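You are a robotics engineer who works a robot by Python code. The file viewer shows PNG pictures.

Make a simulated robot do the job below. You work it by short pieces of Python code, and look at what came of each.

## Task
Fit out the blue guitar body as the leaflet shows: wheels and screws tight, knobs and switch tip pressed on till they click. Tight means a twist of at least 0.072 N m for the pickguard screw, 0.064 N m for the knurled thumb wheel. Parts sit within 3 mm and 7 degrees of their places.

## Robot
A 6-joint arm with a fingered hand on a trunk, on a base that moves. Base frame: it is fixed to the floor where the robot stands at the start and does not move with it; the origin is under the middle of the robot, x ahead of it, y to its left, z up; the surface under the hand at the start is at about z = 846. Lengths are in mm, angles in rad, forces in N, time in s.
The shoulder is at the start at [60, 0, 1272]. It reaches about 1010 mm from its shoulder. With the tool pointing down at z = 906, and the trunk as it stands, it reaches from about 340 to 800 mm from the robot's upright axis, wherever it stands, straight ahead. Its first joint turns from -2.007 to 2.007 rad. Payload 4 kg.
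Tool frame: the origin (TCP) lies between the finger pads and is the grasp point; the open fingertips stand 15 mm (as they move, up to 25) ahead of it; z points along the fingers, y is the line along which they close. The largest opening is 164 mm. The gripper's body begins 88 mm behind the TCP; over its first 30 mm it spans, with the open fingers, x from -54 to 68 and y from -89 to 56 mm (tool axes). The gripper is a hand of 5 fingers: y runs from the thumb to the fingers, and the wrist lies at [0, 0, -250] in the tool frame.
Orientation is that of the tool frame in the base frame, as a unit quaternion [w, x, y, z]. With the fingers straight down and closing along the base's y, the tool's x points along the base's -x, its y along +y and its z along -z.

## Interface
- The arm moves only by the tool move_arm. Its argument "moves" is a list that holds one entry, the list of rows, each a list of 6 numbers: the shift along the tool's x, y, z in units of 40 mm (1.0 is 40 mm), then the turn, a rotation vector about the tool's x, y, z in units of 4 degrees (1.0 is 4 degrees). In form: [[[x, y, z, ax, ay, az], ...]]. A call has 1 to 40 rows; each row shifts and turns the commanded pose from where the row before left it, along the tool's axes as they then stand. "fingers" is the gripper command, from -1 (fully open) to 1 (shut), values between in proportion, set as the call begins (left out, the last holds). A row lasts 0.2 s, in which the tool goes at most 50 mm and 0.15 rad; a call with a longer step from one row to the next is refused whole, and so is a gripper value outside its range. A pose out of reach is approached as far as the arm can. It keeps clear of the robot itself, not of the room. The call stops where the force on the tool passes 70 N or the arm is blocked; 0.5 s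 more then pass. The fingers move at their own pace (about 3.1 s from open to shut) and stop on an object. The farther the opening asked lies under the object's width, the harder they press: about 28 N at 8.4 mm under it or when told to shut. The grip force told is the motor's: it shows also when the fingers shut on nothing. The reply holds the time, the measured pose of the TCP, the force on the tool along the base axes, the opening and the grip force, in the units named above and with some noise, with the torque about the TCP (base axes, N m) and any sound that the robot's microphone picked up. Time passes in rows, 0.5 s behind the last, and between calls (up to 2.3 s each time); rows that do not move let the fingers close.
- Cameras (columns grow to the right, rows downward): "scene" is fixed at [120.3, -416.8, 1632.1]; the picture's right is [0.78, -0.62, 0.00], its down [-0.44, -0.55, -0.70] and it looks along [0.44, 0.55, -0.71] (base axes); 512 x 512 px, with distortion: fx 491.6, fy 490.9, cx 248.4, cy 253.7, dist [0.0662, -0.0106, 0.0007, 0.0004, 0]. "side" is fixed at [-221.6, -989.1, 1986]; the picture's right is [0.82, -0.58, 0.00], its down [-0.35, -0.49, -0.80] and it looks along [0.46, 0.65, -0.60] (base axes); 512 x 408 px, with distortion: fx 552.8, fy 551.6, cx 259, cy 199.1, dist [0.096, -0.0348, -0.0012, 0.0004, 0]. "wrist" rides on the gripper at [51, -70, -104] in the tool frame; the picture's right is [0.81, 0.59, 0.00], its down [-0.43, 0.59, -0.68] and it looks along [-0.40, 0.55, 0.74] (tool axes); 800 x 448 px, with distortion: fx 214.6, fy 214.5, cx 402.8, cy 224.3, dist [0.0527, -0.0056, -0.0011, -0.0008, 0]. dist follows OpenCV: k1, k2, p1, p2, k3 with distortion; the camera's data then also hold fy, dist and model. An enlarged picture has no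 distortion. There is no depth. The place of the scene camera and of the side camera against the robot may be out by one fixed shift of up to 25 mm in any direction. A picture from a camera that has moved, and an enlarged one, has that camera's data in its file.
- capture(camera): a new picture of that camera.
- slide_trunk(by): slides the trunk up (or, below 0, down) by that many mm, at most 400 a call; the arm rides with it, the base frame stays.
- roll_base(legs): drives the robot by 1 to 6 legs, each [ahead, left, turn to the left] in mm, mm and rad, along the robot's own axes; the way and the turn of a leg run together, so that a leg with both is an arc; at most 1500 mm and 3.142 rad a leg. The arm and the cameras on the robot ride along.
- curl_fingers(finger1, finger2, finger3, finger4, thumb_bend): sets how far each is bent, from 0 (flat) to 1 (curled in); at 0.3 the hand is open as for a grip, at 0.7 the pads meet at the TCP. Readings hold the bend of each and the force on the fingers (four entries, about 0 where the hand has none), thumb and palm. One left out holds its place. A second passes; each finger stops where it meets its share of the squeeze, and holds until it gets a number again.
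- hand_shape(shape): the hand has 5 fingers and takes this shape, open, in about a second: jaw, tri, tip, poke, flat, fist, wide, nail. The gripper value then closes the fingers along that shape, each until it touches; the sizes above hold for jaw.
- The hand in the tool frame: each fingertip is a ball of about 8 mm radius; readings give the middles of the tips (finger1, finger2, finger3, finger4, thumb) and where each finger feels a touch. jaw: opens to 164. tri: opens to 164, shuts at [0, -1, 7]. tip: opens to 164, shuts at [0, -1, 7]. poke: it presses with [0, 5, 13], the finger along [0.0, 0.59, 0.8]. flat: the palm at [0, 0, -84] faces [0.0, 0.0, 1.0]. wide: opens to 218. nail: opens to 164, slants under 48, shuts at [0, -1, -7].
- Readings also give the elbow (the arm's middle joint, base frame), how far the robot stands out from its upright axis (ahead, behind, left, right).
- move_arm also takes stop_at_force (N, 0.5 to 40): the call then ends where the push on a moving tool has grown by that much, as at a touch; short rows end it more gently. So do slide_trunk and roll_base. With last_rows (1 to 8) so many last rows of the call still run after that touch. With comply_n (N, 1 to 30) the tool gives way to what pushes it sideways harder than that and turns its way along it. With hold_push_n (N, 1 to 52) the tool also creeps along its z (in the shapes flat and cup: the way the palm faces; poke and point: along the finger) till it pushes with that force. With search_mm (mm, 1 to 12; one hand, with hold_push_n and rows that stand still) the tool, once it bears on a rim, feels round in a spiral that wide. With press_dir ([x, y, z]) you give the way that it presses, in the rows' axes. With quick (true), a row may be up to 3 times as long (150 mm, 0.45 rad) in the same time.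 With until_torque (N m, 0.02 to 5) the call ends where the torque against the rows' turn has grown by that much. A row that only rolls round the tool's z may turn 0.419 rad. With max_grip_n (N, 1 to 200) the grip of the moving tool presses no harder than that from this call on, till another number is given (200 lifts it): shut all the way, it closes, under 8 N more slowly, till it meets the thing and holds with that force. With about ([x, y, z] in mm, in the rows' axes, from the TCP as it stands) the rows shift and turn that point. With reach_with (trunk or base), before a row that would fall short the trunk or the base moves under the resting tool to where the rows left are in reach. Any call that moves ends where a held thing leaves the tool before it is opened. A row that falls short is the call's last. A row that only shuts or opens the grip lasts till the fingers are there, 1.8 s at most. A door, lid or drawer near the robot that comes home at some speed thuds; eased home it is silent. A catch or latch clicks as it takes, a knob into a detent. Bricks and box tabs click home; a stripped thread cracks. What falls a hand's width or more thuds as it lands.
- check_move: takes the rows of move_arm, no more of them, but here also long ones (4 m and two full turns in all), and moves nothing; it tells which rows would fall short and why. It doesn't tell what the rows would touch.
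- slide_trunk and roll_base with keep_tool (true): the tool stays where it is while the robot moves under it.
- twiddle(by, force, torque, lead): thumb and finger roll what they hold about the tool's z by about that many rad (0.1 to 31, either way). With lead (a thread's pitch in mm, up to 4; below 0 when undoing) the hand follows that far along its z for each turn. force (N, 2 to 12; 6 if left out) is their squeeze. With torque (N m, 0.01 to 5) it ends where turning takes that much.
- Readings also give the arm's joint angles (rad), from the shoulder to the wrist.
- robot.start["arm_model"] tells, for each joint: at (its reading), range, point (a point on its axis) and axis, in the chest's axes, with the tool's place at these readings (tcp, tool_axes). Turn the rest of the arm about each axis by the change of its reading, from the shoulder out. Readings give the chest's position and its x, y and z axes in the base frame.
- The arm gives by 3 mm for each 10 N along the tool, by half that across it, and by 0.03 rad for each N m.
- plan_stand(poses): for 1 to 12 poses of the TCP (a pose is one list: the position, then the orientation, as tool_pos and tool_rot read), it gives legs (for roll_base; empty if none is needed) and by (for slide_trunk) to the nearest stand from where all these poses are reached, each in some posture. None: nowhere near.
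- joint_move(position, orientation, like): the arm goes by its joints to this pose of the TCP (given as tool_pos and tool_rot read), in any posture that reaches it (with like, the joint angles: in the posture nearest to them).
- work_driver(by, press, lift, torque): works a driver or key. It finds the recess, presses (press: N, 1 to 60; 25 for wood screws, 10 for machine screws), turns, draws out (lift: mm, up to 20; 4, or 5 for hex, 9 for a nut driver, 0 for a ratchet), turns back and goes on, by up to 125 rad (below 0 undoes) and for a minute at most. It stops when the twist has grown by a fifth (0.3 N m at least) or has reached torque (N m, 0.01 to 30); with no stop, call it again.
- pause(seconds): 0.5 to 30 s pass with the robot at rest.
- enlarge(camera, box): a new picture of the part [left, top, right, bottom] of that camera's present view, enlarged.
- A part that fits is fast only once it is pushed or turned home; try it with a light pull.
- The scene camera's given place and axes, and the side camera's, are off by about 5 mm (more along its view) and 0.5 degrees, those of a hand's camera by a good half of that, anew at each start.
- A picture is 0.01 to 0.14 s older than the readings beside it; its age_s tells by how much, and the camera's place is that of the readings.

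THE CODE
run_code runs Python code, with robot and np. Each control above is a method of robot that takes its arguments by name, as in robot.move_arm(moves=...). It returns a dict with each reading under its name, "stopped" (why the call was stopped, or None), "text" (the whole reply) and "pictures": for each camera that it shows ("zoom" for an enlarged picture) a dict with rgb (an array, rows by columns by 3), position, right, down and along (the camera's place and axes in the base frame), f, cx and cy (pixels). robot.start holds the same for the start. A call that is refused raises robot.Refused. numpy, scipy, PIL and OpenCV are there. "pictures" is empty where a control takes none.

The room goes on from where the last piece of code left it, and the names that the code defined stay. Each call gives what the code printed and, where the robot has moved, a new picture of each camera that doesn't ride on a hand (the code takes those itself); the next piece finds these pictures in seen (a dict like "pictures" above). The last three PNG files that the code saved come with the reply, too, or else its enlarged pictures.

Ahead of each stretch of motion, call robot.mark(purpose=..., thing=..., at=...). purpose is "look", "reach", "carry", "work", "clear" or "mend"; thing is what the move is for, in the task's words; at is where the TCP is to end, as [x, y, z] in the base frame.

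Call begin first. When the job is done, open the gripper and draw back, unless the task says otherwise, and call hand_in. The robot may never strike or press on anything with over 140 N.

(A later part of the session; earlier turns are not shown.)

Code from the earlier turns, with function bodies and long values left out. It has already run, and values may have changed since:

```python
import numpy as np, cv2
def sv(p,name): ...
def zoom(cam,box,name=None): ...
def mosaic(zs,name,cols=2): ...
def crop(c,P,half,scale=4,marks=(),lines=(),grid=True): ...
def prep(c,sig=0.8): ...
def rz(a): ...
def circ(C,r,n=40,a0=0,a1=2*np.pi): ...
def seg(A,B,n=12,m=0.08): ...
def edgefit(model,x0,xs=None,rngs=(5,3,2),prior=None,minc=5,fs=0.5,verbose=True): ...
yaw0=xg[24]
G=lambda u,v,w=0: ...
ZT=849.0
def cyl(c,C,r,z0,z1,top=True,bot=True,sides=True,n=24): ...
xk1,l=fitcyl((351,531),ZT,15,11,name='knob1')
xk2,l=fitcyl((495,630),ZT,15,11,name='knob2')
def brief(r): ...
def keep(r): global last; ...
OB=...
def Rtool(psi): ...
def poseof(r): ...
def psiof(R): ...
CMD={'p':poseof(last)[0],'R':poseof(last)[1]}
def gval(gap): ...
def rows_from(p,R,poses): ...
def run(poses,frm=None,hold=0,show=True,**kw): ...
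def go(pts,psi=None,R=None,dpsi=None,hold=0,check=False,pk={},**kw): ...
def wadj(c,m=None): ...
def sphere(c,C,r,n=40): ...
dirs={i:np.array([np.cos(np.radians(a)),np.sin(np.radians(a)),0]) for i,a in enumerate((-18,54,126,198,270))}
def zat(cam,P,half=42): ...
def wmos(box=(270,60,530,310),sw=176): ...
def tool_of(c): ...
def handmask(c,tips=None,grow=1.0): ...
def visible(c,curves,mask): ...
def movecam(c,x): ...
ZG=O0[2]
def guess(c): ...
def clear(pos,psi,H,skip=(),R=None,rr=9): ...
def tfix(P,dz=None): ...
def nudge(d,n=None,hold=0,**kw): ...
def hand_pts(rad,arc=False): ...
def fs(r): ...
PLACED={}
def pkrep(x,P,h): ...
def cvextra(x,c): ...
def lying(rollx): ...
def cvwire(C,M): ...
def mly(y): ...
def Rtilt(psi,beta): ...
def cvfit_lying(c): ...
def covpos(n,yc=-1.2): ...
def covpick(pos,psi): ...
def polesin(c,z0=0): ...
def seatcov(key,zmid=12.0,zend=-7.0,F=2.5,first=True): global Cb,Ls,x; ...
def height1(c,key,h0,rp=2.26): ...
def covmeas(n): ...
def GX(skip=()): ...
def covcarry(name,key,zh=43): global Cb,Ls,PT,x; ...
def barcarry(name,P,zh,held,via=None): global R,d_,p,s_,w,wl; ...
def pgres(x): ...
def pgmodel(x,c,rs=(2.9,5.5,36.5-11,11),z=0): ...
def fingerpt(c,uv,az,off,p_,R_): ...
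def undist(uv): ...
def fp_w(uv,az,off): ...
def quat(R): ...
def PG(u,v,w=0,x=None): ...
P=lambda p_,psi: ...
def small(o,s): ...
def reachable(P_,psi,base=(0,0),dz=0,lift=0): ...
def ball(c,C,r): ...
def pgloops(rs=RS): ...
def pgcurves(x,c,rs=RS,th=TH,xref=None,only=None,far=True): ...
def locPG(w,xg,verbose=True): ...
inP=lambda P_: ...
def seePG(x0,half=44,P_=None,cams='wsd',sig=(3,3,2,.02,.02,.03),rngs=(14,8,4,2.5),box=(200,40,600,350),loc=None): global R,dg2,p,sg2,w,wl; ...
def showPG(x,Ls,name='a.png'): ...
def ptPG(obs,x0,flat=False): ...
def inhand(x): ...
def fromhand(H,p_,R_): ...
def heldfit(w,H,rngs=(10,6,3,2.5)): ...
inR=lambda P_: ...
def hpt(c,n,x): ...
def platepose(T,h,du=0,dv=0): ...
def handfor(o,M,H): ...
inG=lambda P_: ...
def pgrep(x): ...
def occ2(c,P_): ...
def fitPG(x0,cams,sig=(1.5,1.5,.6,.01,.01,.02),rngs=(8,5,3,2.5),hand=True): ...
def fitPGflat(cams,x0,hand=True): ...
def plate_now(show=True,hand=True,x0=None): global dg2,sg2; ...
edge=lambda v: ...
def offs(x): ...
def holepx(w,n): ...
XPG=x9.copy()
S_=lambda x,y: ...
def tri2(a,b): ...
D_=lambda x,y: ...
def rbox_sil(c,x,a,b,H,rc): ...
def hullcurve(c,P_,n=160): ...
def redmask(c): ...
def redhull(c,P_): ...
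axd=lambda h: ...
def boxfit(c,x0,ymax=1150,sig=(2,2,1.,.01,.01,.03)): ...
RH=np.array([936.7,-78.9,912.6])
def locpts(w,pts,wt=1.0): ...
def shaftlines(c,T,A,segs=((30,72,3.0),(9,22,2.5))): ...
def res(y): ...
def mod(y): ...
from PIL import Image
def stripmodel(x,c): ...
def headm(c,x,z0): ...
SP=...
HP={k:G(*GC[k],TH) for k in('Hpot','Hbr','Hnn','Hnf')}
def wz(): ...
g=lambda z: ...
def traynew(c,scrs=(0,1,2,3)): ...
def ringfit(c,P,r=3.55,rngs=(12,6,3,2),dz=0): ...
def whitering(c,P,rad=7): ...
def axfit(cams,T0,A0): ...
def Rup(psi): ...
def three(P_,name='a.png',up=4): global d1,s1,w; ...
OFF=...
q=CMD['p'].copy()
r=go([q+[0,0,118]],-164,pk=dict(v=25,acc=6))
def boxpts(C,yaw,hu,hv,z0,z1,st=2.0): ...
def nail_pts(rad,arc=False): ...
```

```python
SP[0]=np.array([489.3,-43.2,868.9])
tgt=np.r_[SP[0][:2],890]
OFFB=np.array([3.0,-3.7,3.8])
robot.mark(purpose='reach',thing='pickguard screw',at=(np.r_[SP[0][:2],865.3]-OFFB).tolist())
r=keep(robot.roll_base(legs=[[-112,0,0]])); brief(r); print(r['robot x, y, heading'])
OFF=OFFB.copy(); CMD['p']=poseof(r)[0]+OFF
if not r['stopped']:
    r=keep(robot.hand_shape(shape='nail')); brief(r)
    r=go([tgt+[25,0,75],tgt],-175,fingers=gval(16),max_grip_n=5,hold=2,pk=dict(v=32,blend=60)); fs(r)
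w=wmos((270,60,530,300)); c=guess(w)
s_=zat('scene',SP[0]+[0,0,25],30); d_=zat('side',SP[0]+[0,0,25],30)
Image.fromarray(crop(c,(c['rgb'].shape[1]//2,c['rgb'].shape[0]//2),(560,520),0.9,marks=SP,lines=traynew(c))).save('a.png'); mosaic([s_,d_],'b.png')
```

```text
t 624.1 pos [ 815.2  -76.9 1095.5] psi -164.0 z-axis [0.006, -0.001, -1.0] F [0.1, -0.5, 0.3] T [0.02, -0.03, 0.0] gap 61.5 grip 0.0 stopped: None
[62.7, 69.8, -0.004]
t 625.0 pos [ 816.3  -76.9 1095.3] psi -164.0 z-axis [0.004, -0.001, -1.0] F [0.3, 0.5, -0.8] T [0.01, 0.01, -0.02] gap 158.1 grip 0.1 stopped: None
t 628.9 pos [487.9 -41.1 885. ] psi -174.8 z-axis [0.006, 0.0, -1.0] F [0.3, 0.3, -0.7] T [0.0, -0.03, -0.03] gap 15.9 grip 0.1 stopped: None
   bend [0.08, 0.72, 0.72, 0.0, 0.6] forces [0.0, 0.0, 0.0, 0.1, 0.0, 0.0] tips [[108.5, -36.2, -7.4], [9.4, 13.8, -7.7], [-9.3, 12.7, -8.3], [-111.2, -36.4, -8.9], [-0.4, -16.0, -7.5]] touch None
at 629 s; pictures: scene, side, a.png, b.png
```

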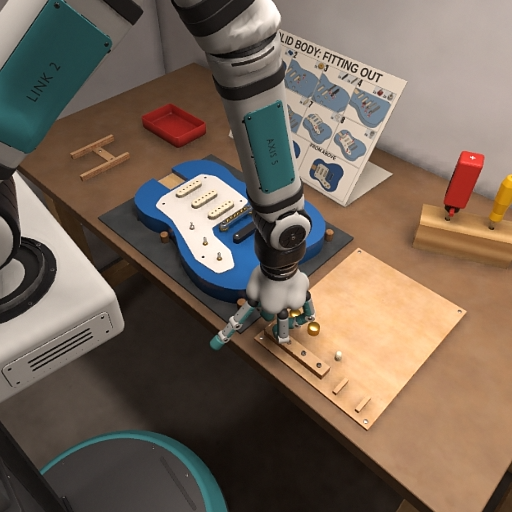

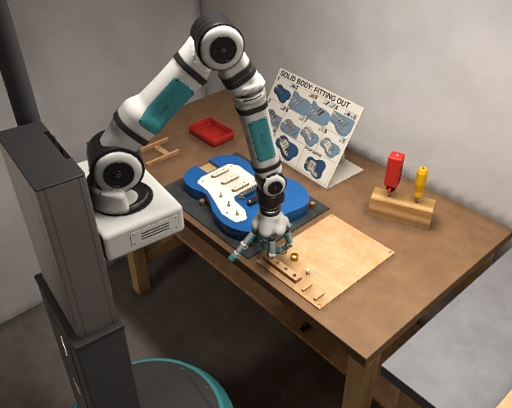

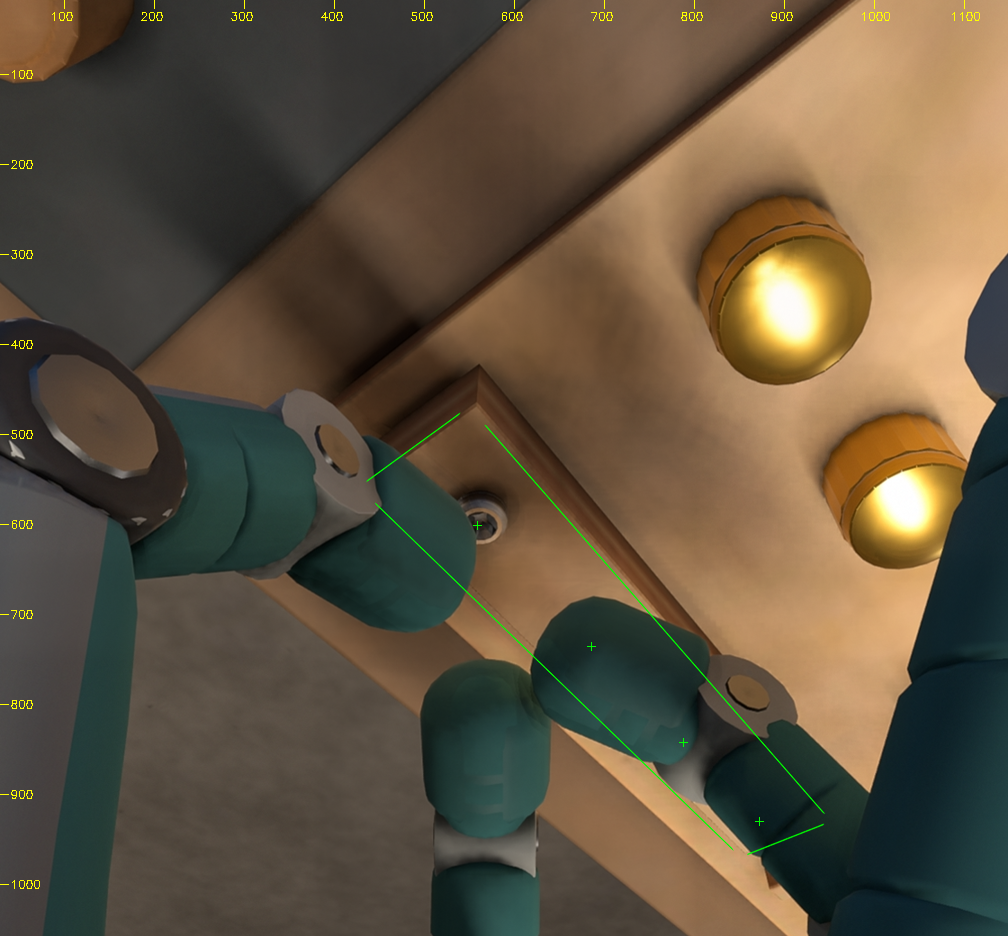

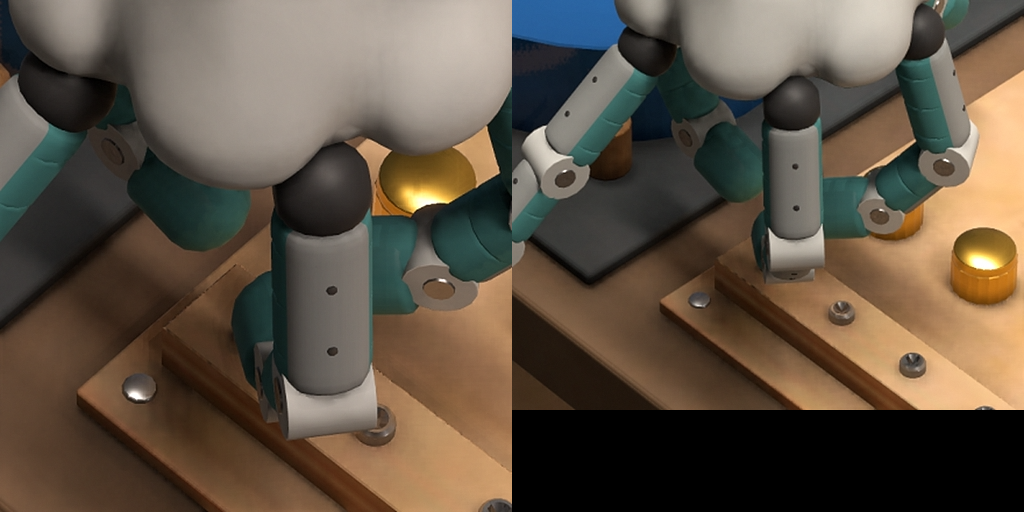

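```python
def locS(w,left=(0,1,2,3),verbose=True):
    c=guess(w); m=handmask(c,grow=1.15)
    L=traynew(c)+[circ(SP[i],3.6,30) for i in left]+[tfix(l) for x in(xk1,xk2) for l in cyl(c,x[:2],x[3],ZT,ZT+x[2],top=False)]
    V=visible(c,L,m)
    y=edgefit(lambda x:(lambda cc:[(cc,l) for l in V])(movecam(c,x)),np.zeros(6),xs=[1,1,1,.005,.005,.005],rngs=(12,7,4,3),fs=1.0,prior=lambda x:np.r_[x[:2]/1.5,x[2]/0.3,x[3:5]/0.001,x[5]/0.003],verbose=verbose)
    o=movecam(c,y); o['V']=V; p,R=tool_of(o)
    if verbose: print('located',p,'psi %.2f'%psiof(R),'z-axis',np.round(R[:2,2],4).tolist(),'minus reading',p-poseof(last)[0],'minus cmd',p-CMD['p'])
    return o
wl=locS(w); p,R=tool_of(wl)
tips=np.array(last['fingertips'])
Image.fromarray(crop(wl,SP[0]+[10,-10,0],(330,300),1.5,marks=SP+[p+R@t for t in tips[[1,2,4]]],lines=wl['V']+[sphere(wl,p+R@t,8,30) for t in tips[[1,2,4]]])).save('a.png')
d2=zat('side',p+[10,-10,10],14); s2=zat('scene',p+[10,-10,10],20)
mosaic([crop(c_,p+[10,-10,10],190,2,lines=[sphere(c_,p+R@t,8,30) for t in tips[[1,2,4]]]) for c_ in(s2,d2)],'b.png')
```

```text
edgefit n 57 med|r| 0.74 inl 0.56
located [489.34 -44.83 889.47] psi -174.82 z-axis [0.0048, -0.0009] minus reading [ 1.44 -3.73  4.47] minus cmd [ 0.04 -1.63 -0.53]
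at 629 s; pictures: a.png, b.png
```

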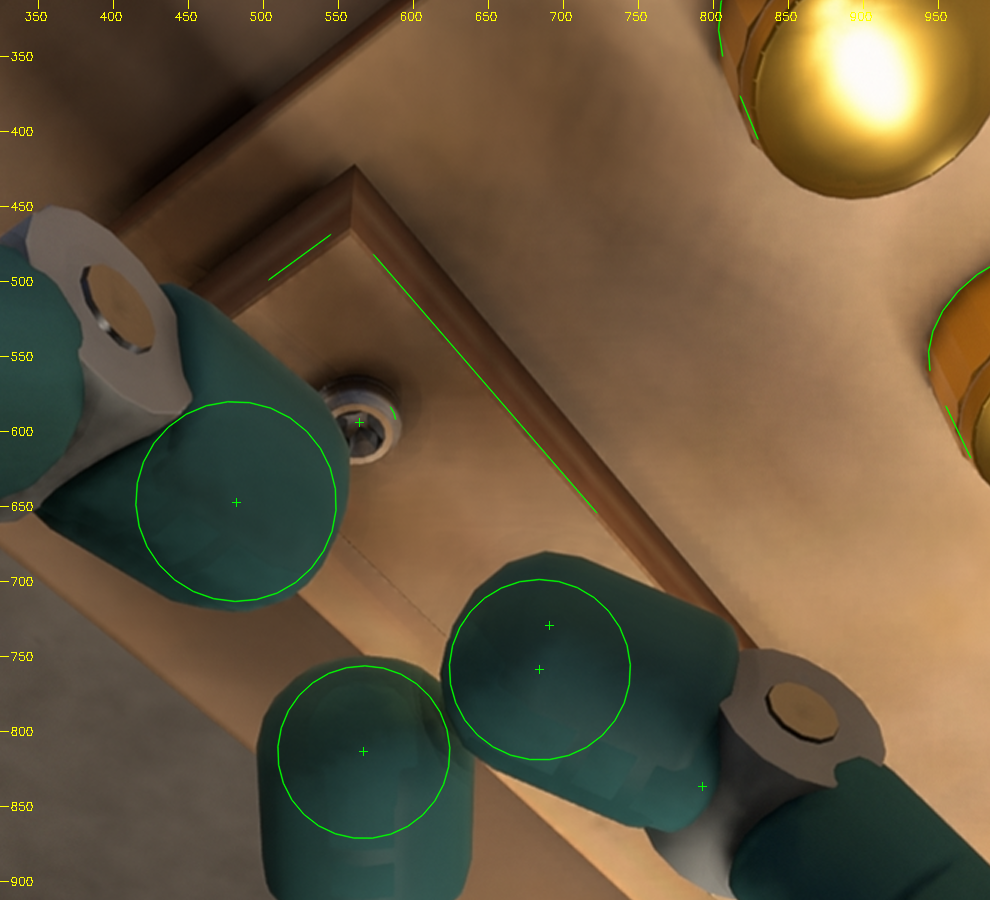

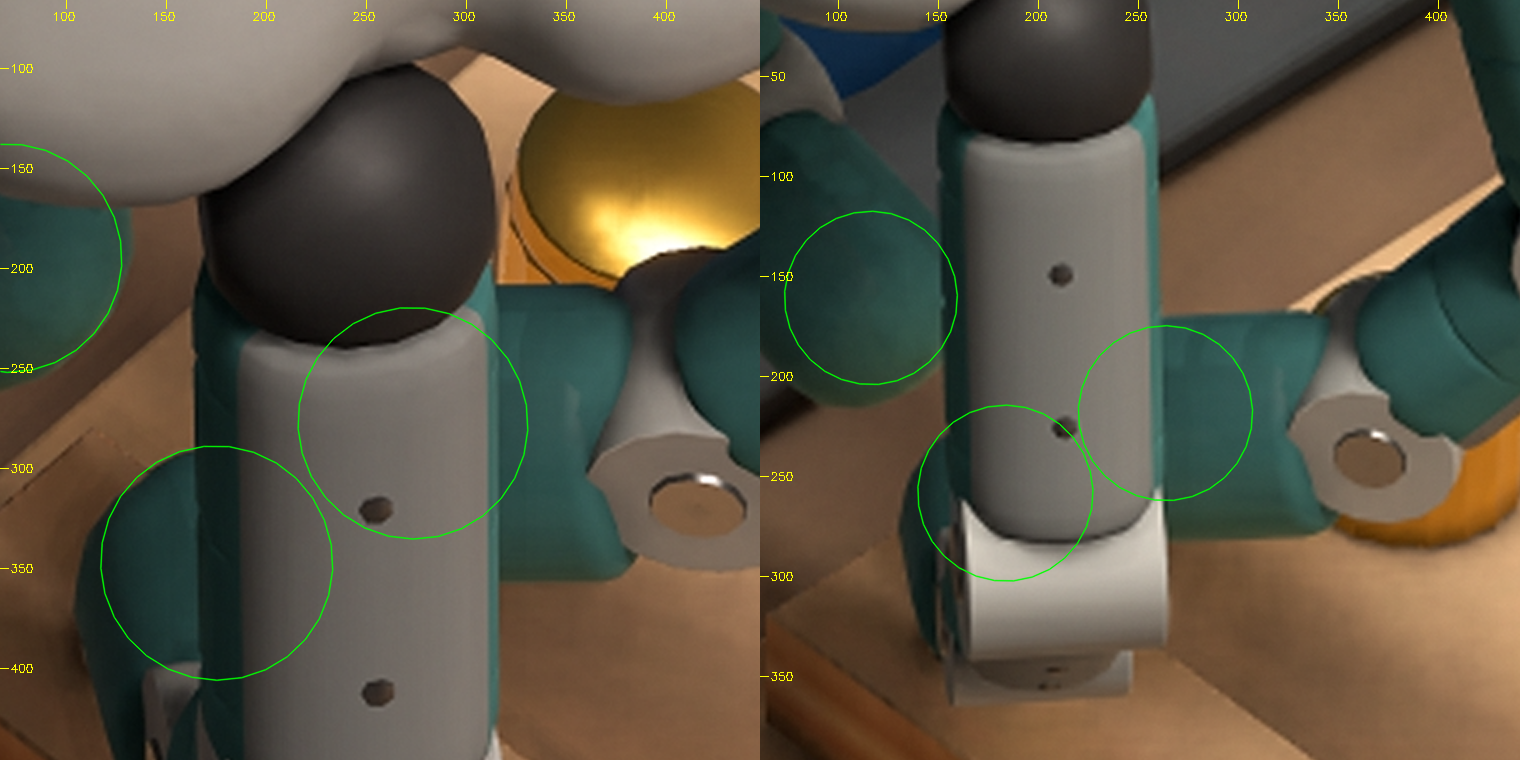

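```python
Rk=CMD['R']; q=CMD['p']+[-0.4,-0.2,0]
r=run([(q-[0,0,d],Rk) for d in (5,10,15,19,21.5,23,24.2,25.4,26.6,27.8)],stop_at_force=3); fs(r); CMD['R']=Rk
def wz2(box=(312,130,488,229)):
    z=zoom('wrist',list(box)); o=wadj(z); o['given']={k_:z[k_] for k_ in('position','right','down','along')}; prep(o); return o
w=wz2(); d2=zat('side',SP[0]+[0,0,8],16); mosaic([w,d2],'a.png')
```

```text
t 631.3 pos [488.  -41.9 860.1] psi -174.8 z-axis [0.004, 0.0, -1.0] F [0.0, -0.6, -0.4] T [0.03, -0.01, 0.03] gap 15.9 grip 0.0 stopped: stopped in row 9: the force on the tool changed by as much as was asked; the commanded pose now lies on the row's line, as far along as the tool got
   bend [0.08, 0.72, 0.72, 0.0, 0.6] forces [0.0, 0.1, 0.1, 0.0, 0.3, 0.0] tips [[107.7, -35.2, -7.0], [8.6, 13.6, -6.8], [-9.3, 12.7, -8.3], [-112.0, -35.8, -9.5], [-0.4, -16.0, -7.5]] touch [None, None, None, None, [-0.2, -16.3, -0.3]]
at 631 s; pictures: scene, side, a.png
```

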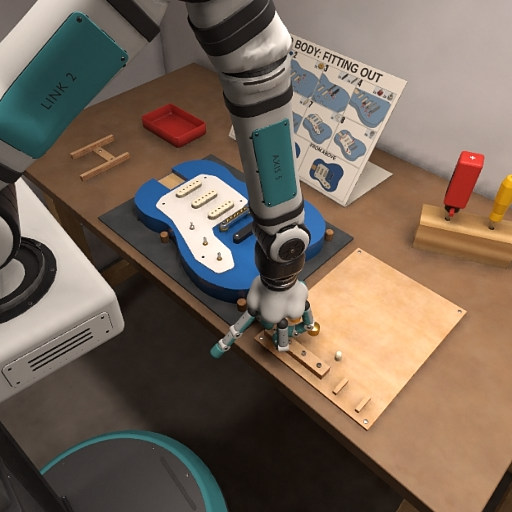

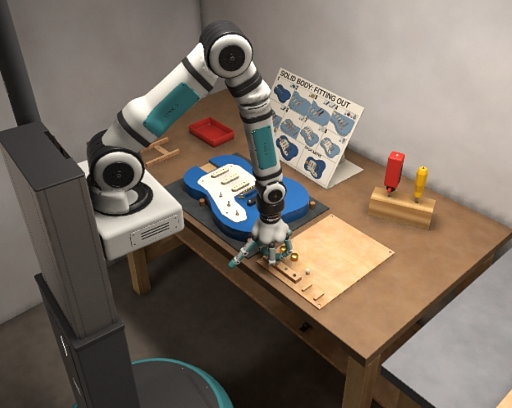

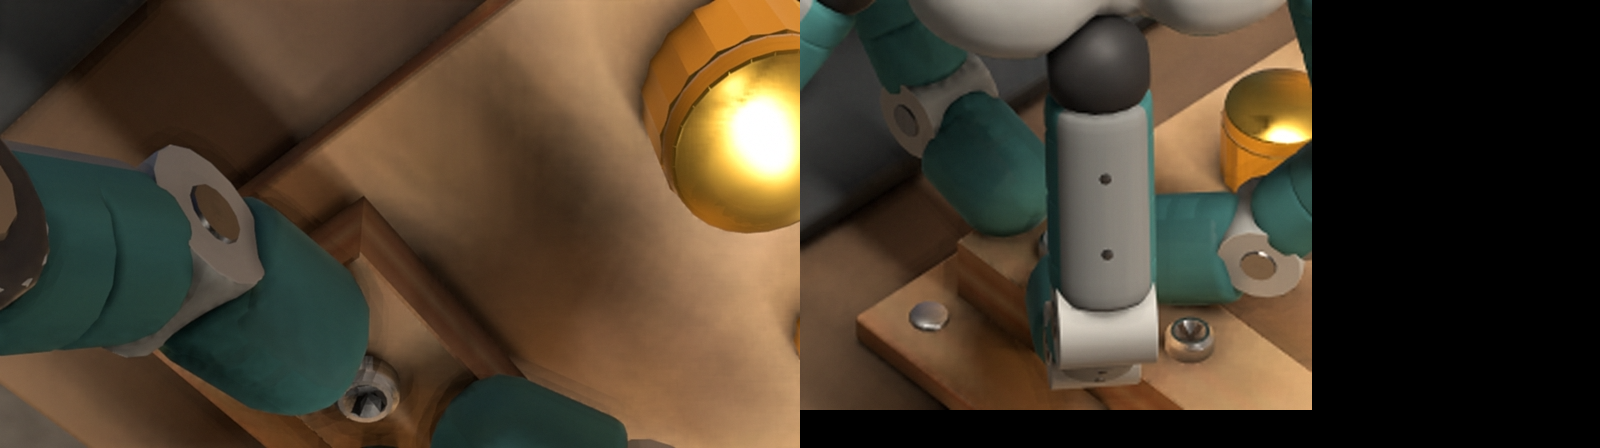

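```python
r=run([],hold=5,fingers=1,max_grip_n=5,hold_push_n=3); fs(r); CMD['R']=Rk
def wz2(box=(312,160,488,259)):
    z=zoom('wrist',list(box)); o=wadj(z); o['given']={k_:z[k_] for k_ in('position','right','down','along')}; prep(o); return o
w=wz2(); d2=zat('side',SP[0]+[0,0,8],16); mosaic([w,d2],'a.png')
```

```text
t 633.0 pos [487.2 -41.1 861.3] psi -174.8 z-axis [0.006, -0.002, -1.0] F [0.2, 1.3, 2.8] T [-0.02, 0.03, 0.01] gap 4.3 grip 4.2 stopped: None
   bend [0.14, 0.74, 0.74, 0.15, 0.64] forces [0.1, 3.7, 3.0, 0.0, 4.9, 0.0] tips [[103.0, -33.5, -2.1], [6.1, 8.4, -7.9], [-7.1, 8.8, -8.4], [-102.6, -32.9, -0.7], [-0.4, -8.2, -8.2]] touch [None, [1.4, 4.6, -2.5], [-2.0, 4.4, -2.8], None, [-0.9, -4.7, -2.8]]
at 633 s; pictures: scene, side, a.png
```

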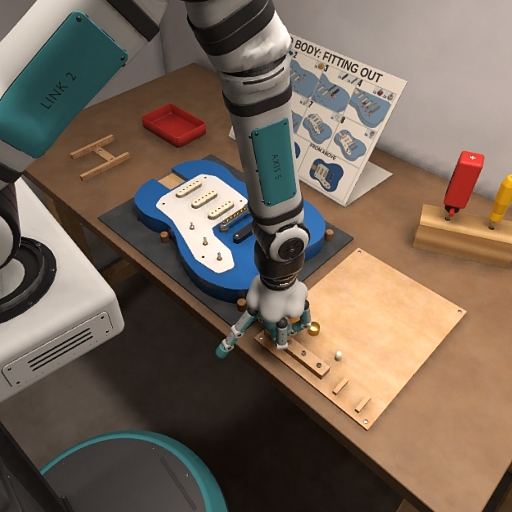

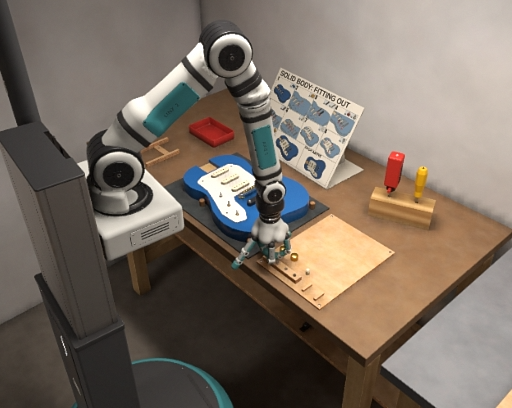

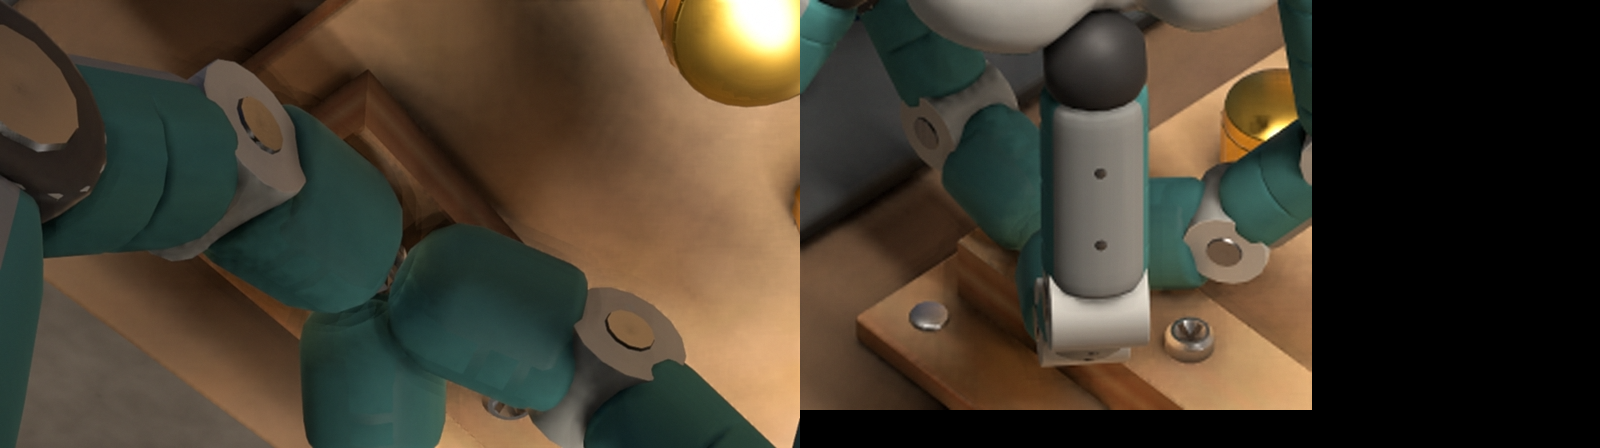

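```python
robot.mark(purpose='carry',thing='pickguard screw',at=(HP['Hpot']+[0,0,6]-OFF).tolist())
r=nudge([0,0,6],n=3); fs(r)
if min(r['finger forces'][i] for i in(1,2,4))>0.5 and r['finger_gap']>2:
    r=keep(robot.curl_fingers(finger1=0,finger4=0)); brief(r); fs(r)
w=wz2(); d2=zat('side',SP[0]+[0,0,8],16); s2=zat('scene',SP[0]+[0,0,8],16); mosaic([w,d2,s2],'a.png')
```

```text
t 634.0 pos [487.9 -40.8 866.4] psi -174.8 z-axis [0.006, -0.002, -1.0] F [0.5, -0.2, 0.0] T [-0.01, 0.04, 0.02] gap 3.9 grip 5.1 stopped: None
   bend [0.15, 0.74, 0.74, 0.15, 0.93] forces [0.1, 3.4, 3.1, 0.1, 2.8, 0.1] tips [[102.3, -33.1, -2.2], [6.6, 8.1, -7.4], [-7.1, 8.8, -8.4], [-102.6, -32.9, -0.7], [-0.4, -8.2, -8.2]] touch [None, [1.2, 5.9, -0.9], [-2.2, 6.0, -2.0], None, [-2.1, -3.6, -1.5]]
t 635.0 pos [488.  -41.1 866.4] psi -174.8 z-axis [0.004, 0.0, -1.0] F [-0.4, 0.4, 0.8] T [0.01, 0.02, 0.0] gap 92.0 grip 4.2 stopped: None
   bend [0.14, 0.74, 0.74, 0.14, 0.93] forces [0.1, 3.1, 3.0, 0.0, 2.6, 0.0] tips [[104.1, -33.5, -3.0], [6.6, 8.1, -7.4], [-6.2, 9.2, -6.9], [-102.6, -33.6, -2.2], [-0.4, -8.2, -8.2]] touch [None, [2.0, 6.3, -2.4], [-2.9, 5.7, -1.0], None, [-1.1, -3.2, -0.4]]
at 635 s; pictures: scene, side, a.png
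```

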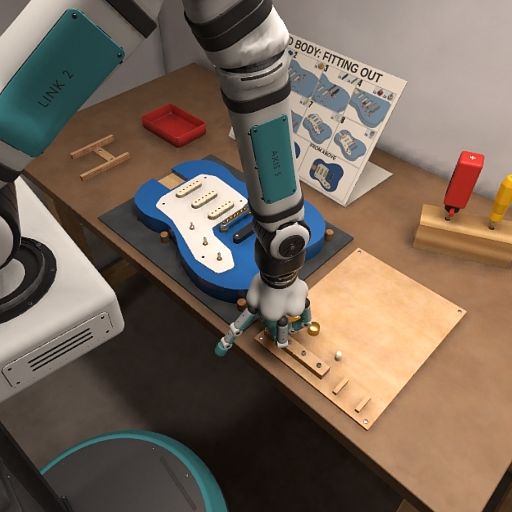

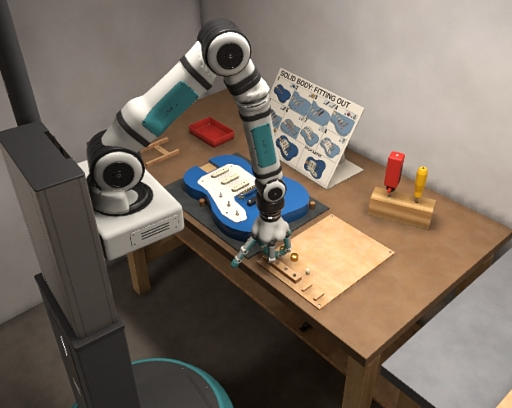

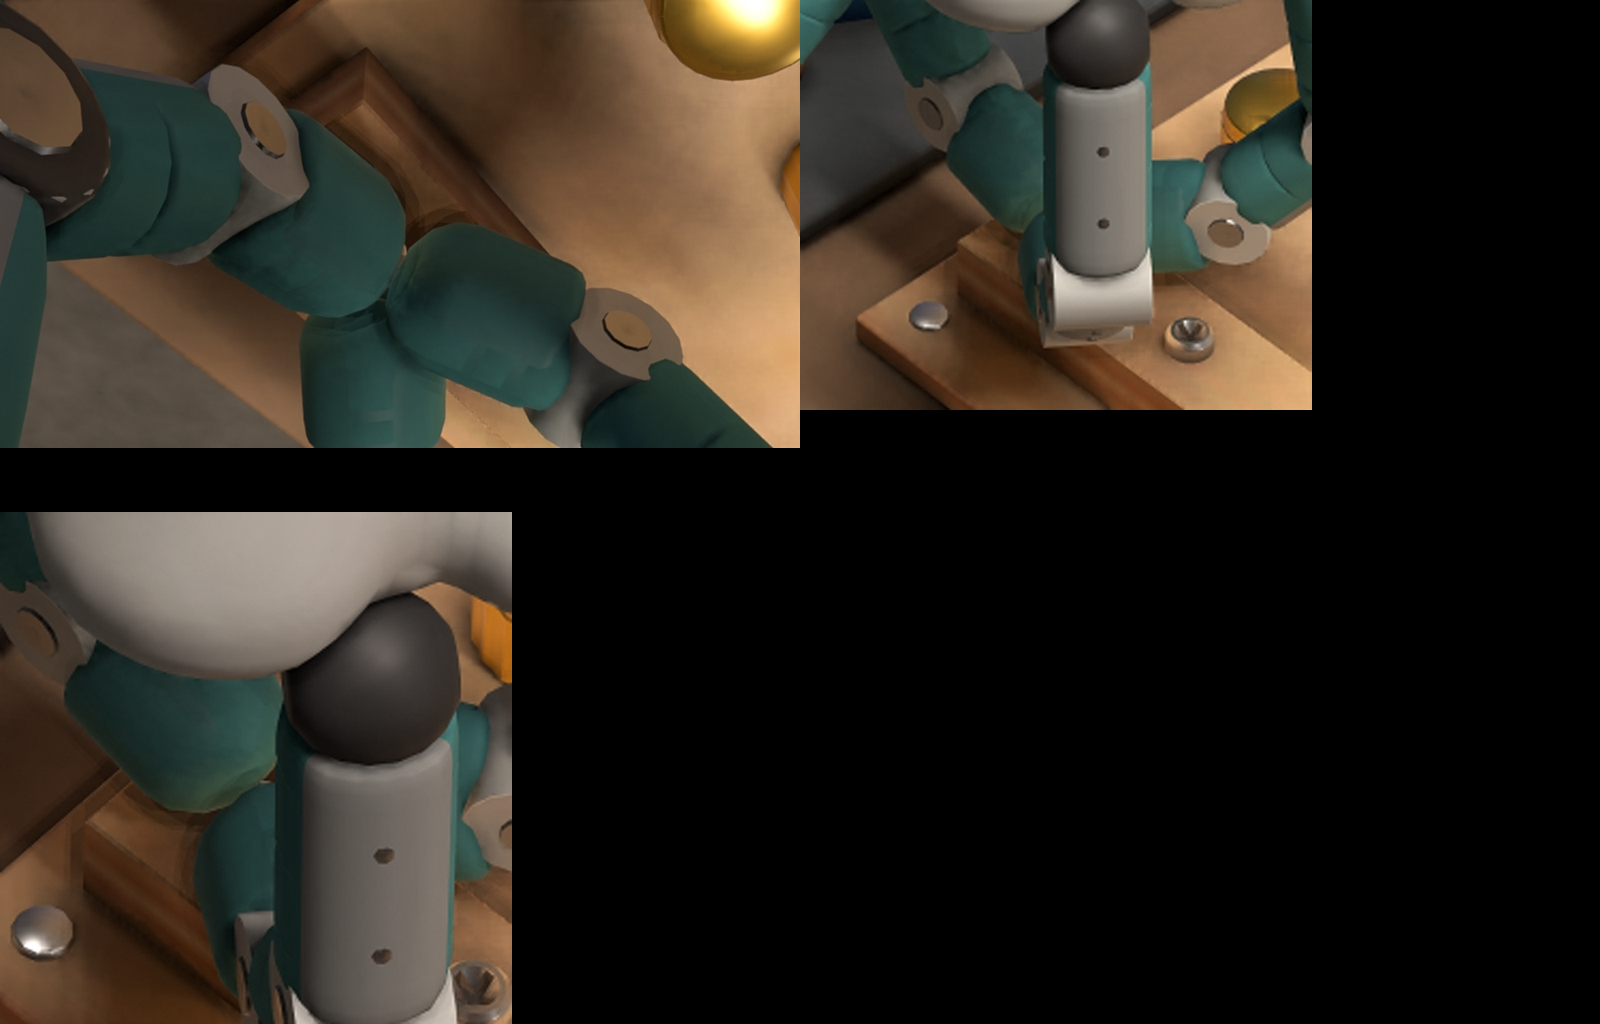

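```python
q=CMD['p'].copy()
r=go([q+[0,0,20],q+[0,2,55]],-150,pk=dict(v=12,acc=3,turn=(0.35,1)),hold=1); fs(r)
w=wz2((322,150,478,237)); p,R=poseof(last); p=p+OFF
d2=zat('side',p+[0,0,-5],14); s2=zat('scene',p+[0,0,-5],14); mosaic([w,d2,s2,zat('scene',SP[0],14)],'a.png')
```

```text
t 637.0 pos [487.9 -38.6 920.6] psi -149.9 z-axis [0.005, -0.003, -1.0] F [-0.5, -0.1, 0.1] T [-0.01, 0.01, 0.0] gap 92.0 grip 4.4 stopped: None
   bend [0.14, 0.74, 0.74, 0.14, 0.93] forces [0.0, 3.0, 2.9, 0.1, 2.6, 0.1] tips [[104.1, -33.5, -3.0], [6.6, 8.1, -7.4], [-6.2, 9.2, -6.9], [-102.6, -33.6, -2.2], [-0.2, -8.0, -8.4]] touch [None, [0.5, 5.7, -2.1], [-1.3, 5.6, -1.0], None, [-1.0, -3.2, -0.3]]
at 637 s; pictures: scene, side, a.png
```

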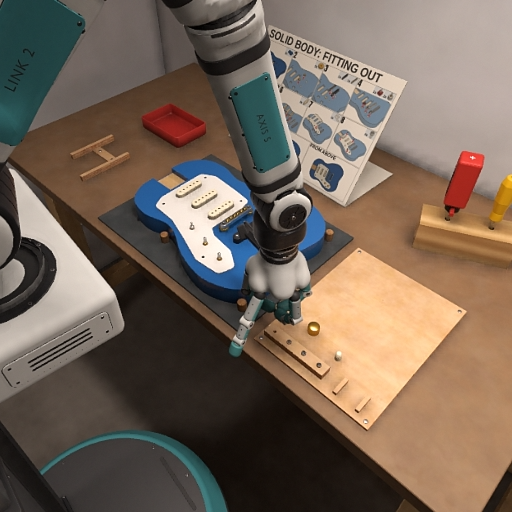

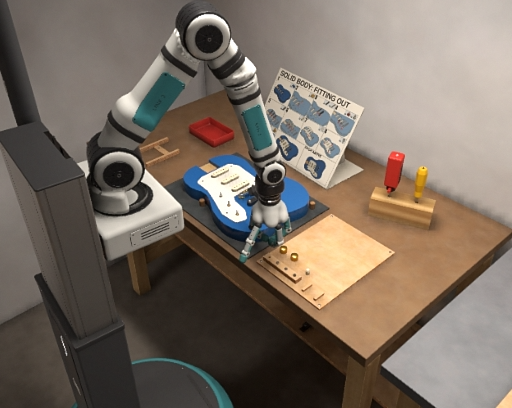

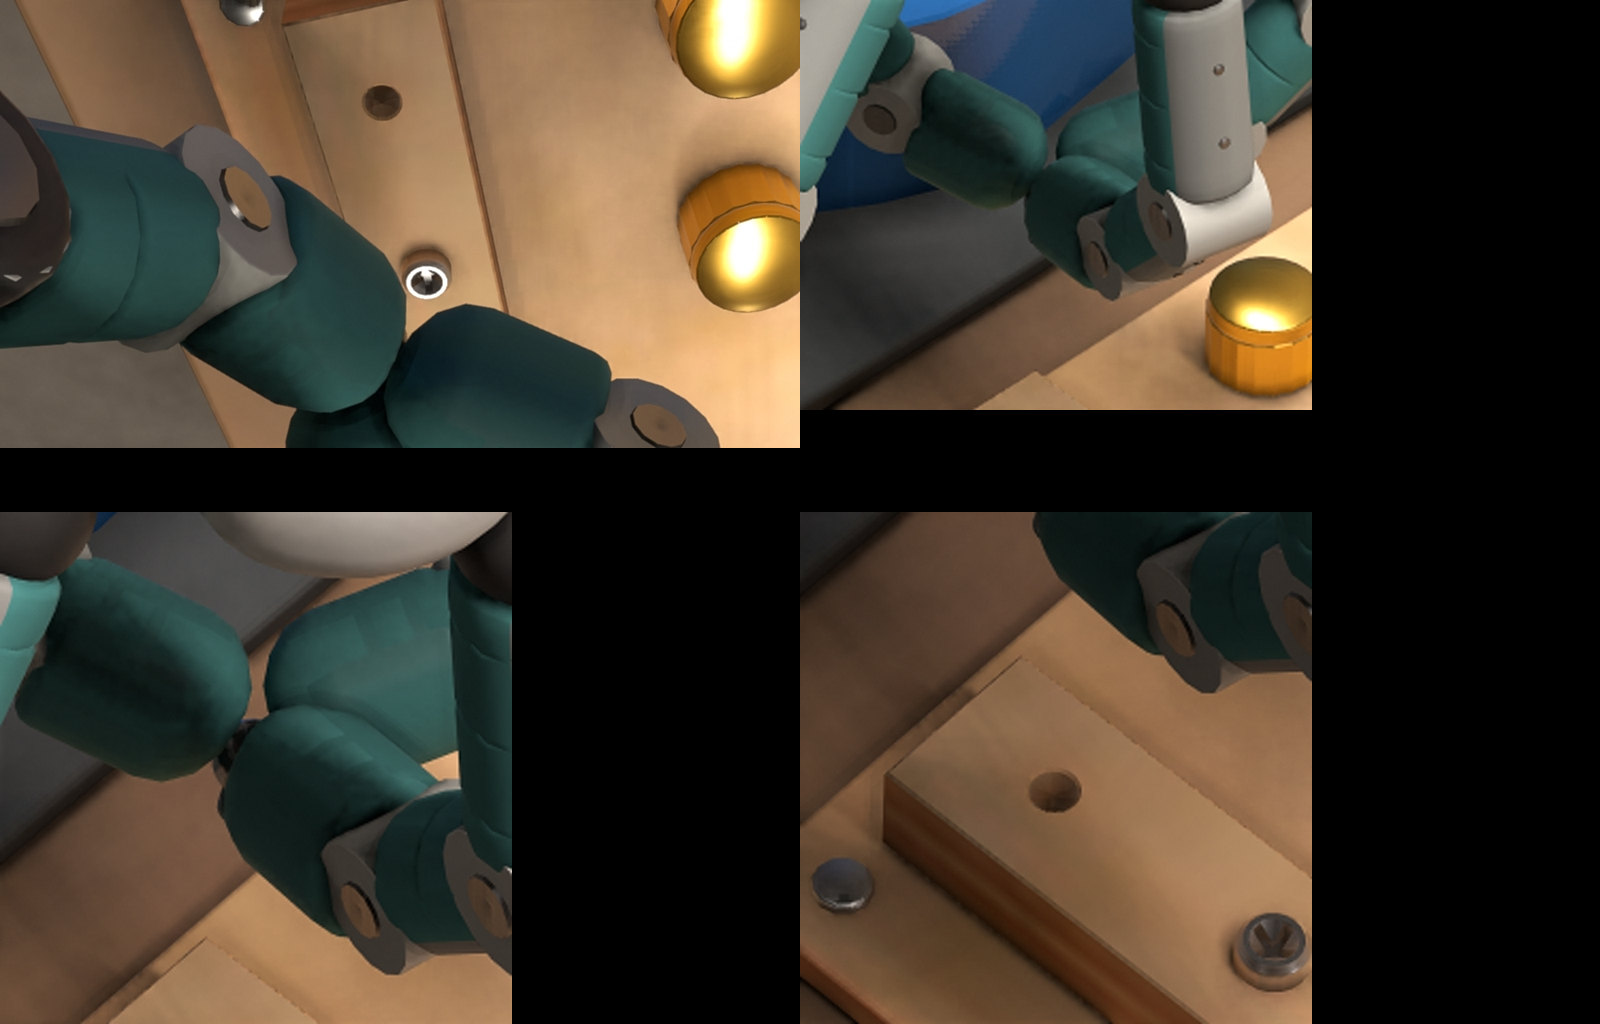

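```python
w=wmos((270,60,530,300)); wl=locS(w,left=(1,2,3)); p,R=tool_of(wl)
s2=zat('scene',p+[0,0,-5],10); d2=zat('side',p+[0,0,-5],10)
def screwlines(c,Hh,A,L=11,rs=2.0):
    """Hh: centre of the head's underside, A: unit vector down the shank"""
    n=np.cross(A,Hh-c['position']); n/=np.linalg.norm(n); m=np.cross(n,A); t=np.linspace(0,2*np.pi,30)[:,None]
    ring=lambda C,r_:C+r_*(np.cos(t)*n+np.sin(t)*m)
    return [ring(Hh,4.53),ring(Hh-A*4.1,3.55),ring(Hh+A*L,rs)]+[seg(Hh+s*n*rs,Hh+A*L+s*n*rs,10) for s in(-1,1)]
Hh=p+R@[-0.5,1,1.0]; A=R[:,2]
tips=np.array(last['fingertips'])
gm=lambda c:dict(c,rgb=np.clip(255*(c['rgb']/255.)**0.55,0,255).astype(np.uint8))
mosaic([crop(gm(c_),Hh,h_,sc,lines=L_) for c_,h_,sc in((s2,120,3),(d2,90,4)) for L_ in([],screwlines(c_,Hh,A)+[sphere(c_,p+R@t,9.3,30) for t in tips[[1,2,4]]])],'a.png')
VIEW1=(s2,p.copy(),R.copy(),d2)
Image.fromarray(crop(wl,SP[0]+[10,-10,0],(330,300),1.5,marks=SP,lines=wl['V'])).save('b.png')
```

```text
edgefit n 92 med|r| 1.13 inl 0.48
located [488.98 -41.39 924.51] psi -150.18 z-axis [0.0048, -0.0031] minus reading [ 1.08 -2.79  3.91] minus cmd [ 1.78 -2.29  2.21]
at 637 s; pictures: a.png, b.png
```

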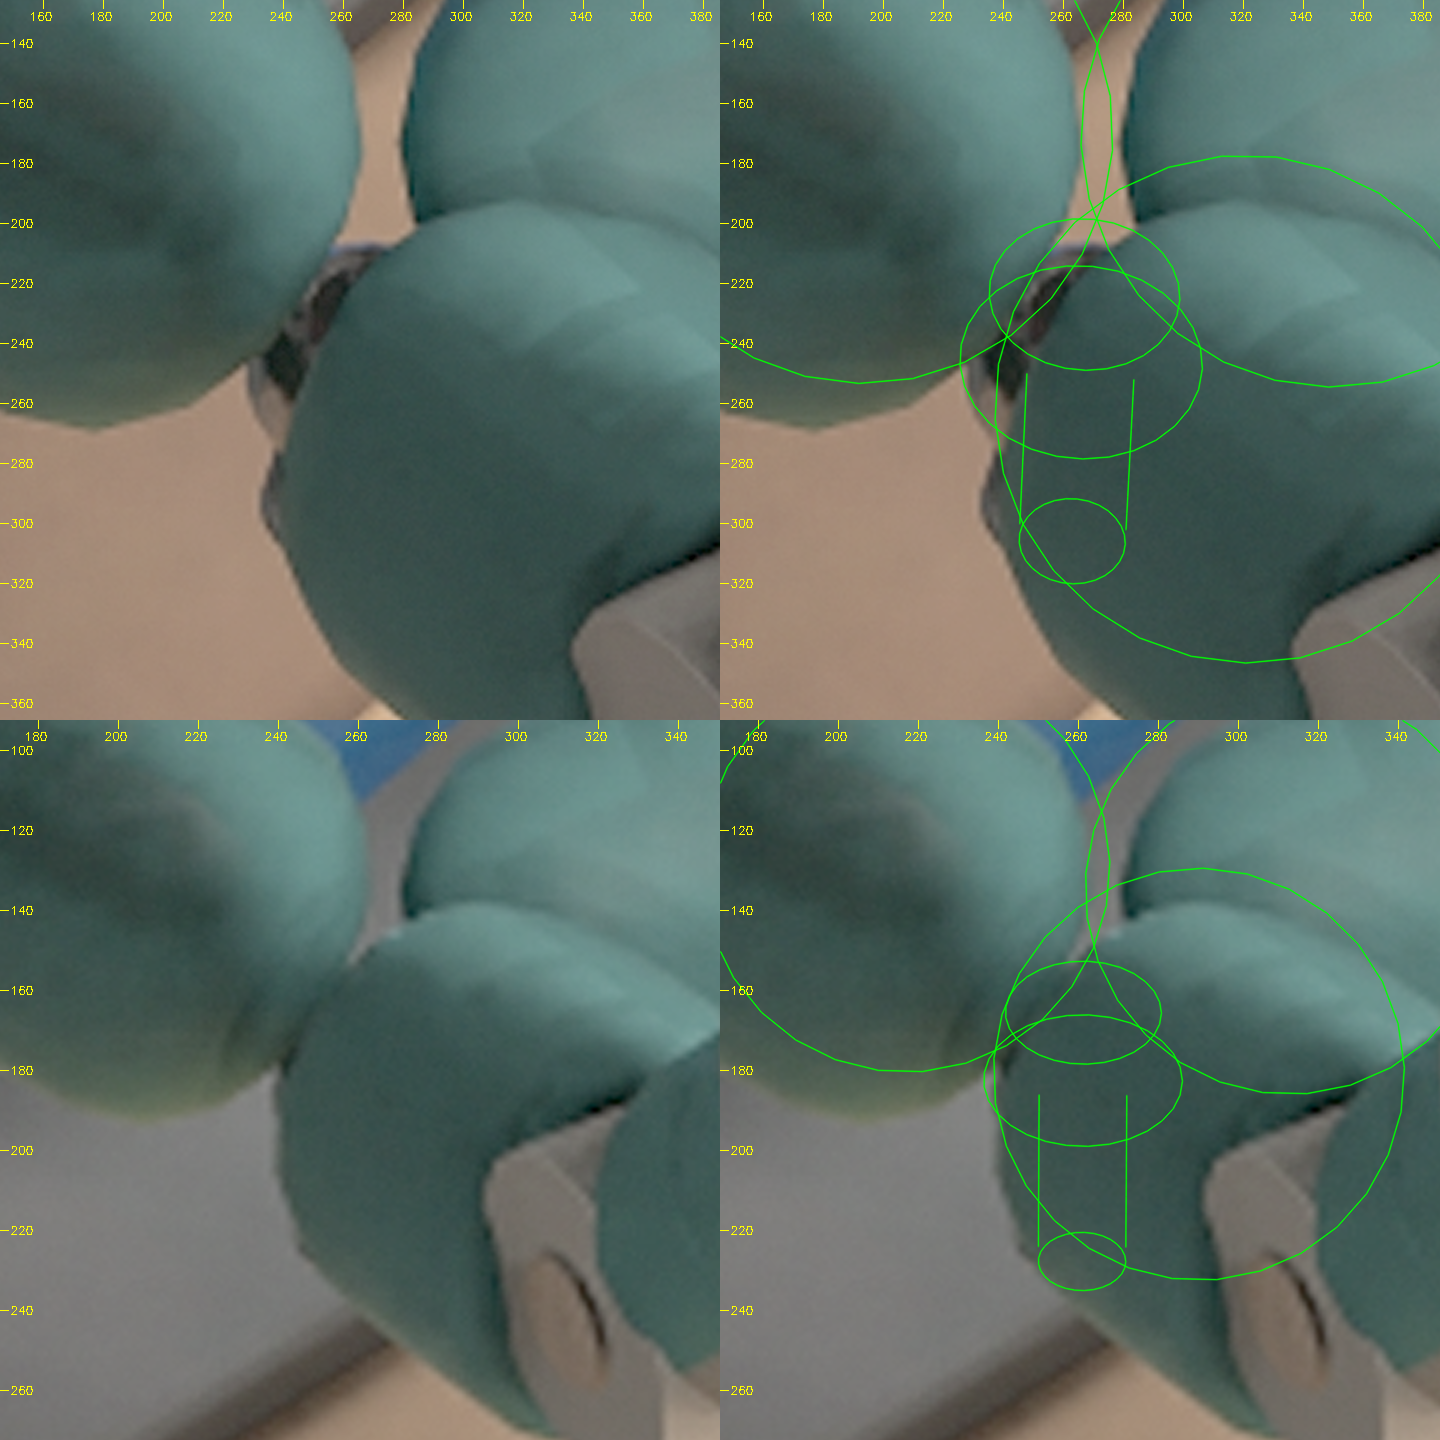

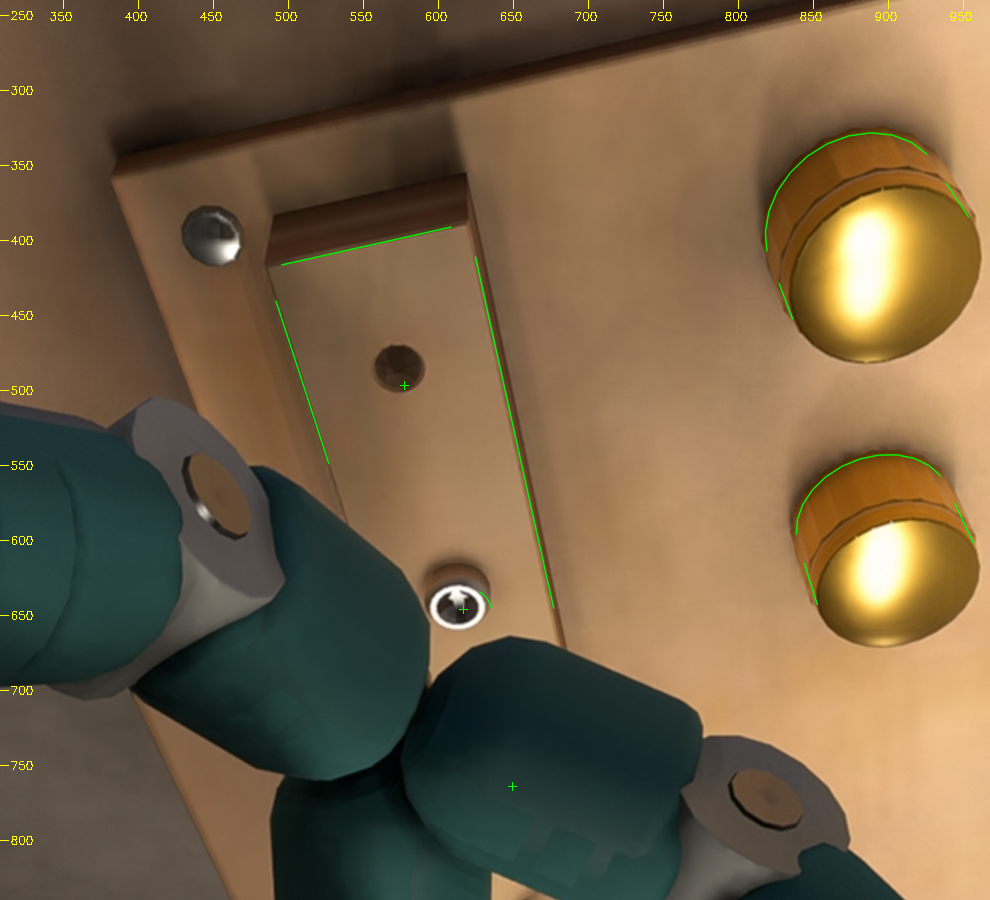

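```python
wl=locpts(w,[(np.array([489.0,-43.45,864.8]),(574.2,485.3)),(SP[1],(612.8,644.2))]); p,R=tool_of(wl); VIEW1=(s2,p.copy(),R.copy(),d2)
OFF=np.array([2.3,-3.2,4.1]); CMD['p']=poseof(last)[0]+OFF
Hn=HP['Hnn']; q=CMD['p'].copy(); tgt=Hn+[0,0,21]
robot.mark(purpose='carry',thing='pickguard screw',at=(Hn+[0,0,6]-OFF).tolist())
r=go([[q[0],q[1]+45,950],[tgt[0]-3,tgt[1]-45,950],tgt],-84,hold=2,pk=dict(v=32,acc=5,blend=45,turn=(0.1,0.85))); fs(r)
w=wmos((250,40,550,300)); wl=locPG(w,XPG); p,R=tool_of(wl)
s2=zat('scene',Hn+[0,0,12],10); d2=zat('side',Hn+[0,0,12],10)
Hh=p+R@[-0.5,1,1.0]; A=R[:,2]
mosaic([crop(gm(c_),Hh-[0,0,8],h_,sc,lines=L_,marks=[Hn]) for c_,h_,sc in((s2,120,3),(d2,90,4)) for L_ in([],screwlines(c_,Hh,A))],'a.png')
Image.fromarray(crop(wl,Hn,(500,400),1,marks=[Hn],lines=wl['V'])).save('b.png')
```

```text
located [489.44 -41.68 924.68] -149.79 minus reading [ 1.54 -3.08  4.08] [-0.5 -0.3  0.4  0.4]
t 641.9 pos [504.9 367.1 911.3] psi -84.2 z-axis [0.001, -0.001, -1.0] F [-0.2, -0.7, 0.0] T [0.01, 0.04, -0.04] gap 91.7 grip 4.5 stopped: None
   bend [0.14, 0.74, 0.74, 0.14, 0.93] forces [0.0, 3.0, 3.0, 0.0, 2.5, 0.1] tips [[104.1, -33.5, -3.0], [6.6, 8.1, -7.4], [-6.2, 9.2, -6.9], [-102.6, -33.6, -2.2], [-0.2, -8.0, -8.4]] touch [None, [1.7, 6.4, -1.6], [-2.3, 5.9, -1.4], None, [-1.5, -2.6, -0.3]]
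edgefit n 51 med|r| 0.31 inl 0.73
located [506.91 364.59 915.62] psi -83.98 [0.0012, -0.0024] minus reading [ 2.01 -2.51  4.32] in plate [-72.68 114.08  19.35]
at 642 s; pictures: scene, side, a.png, b.png
```

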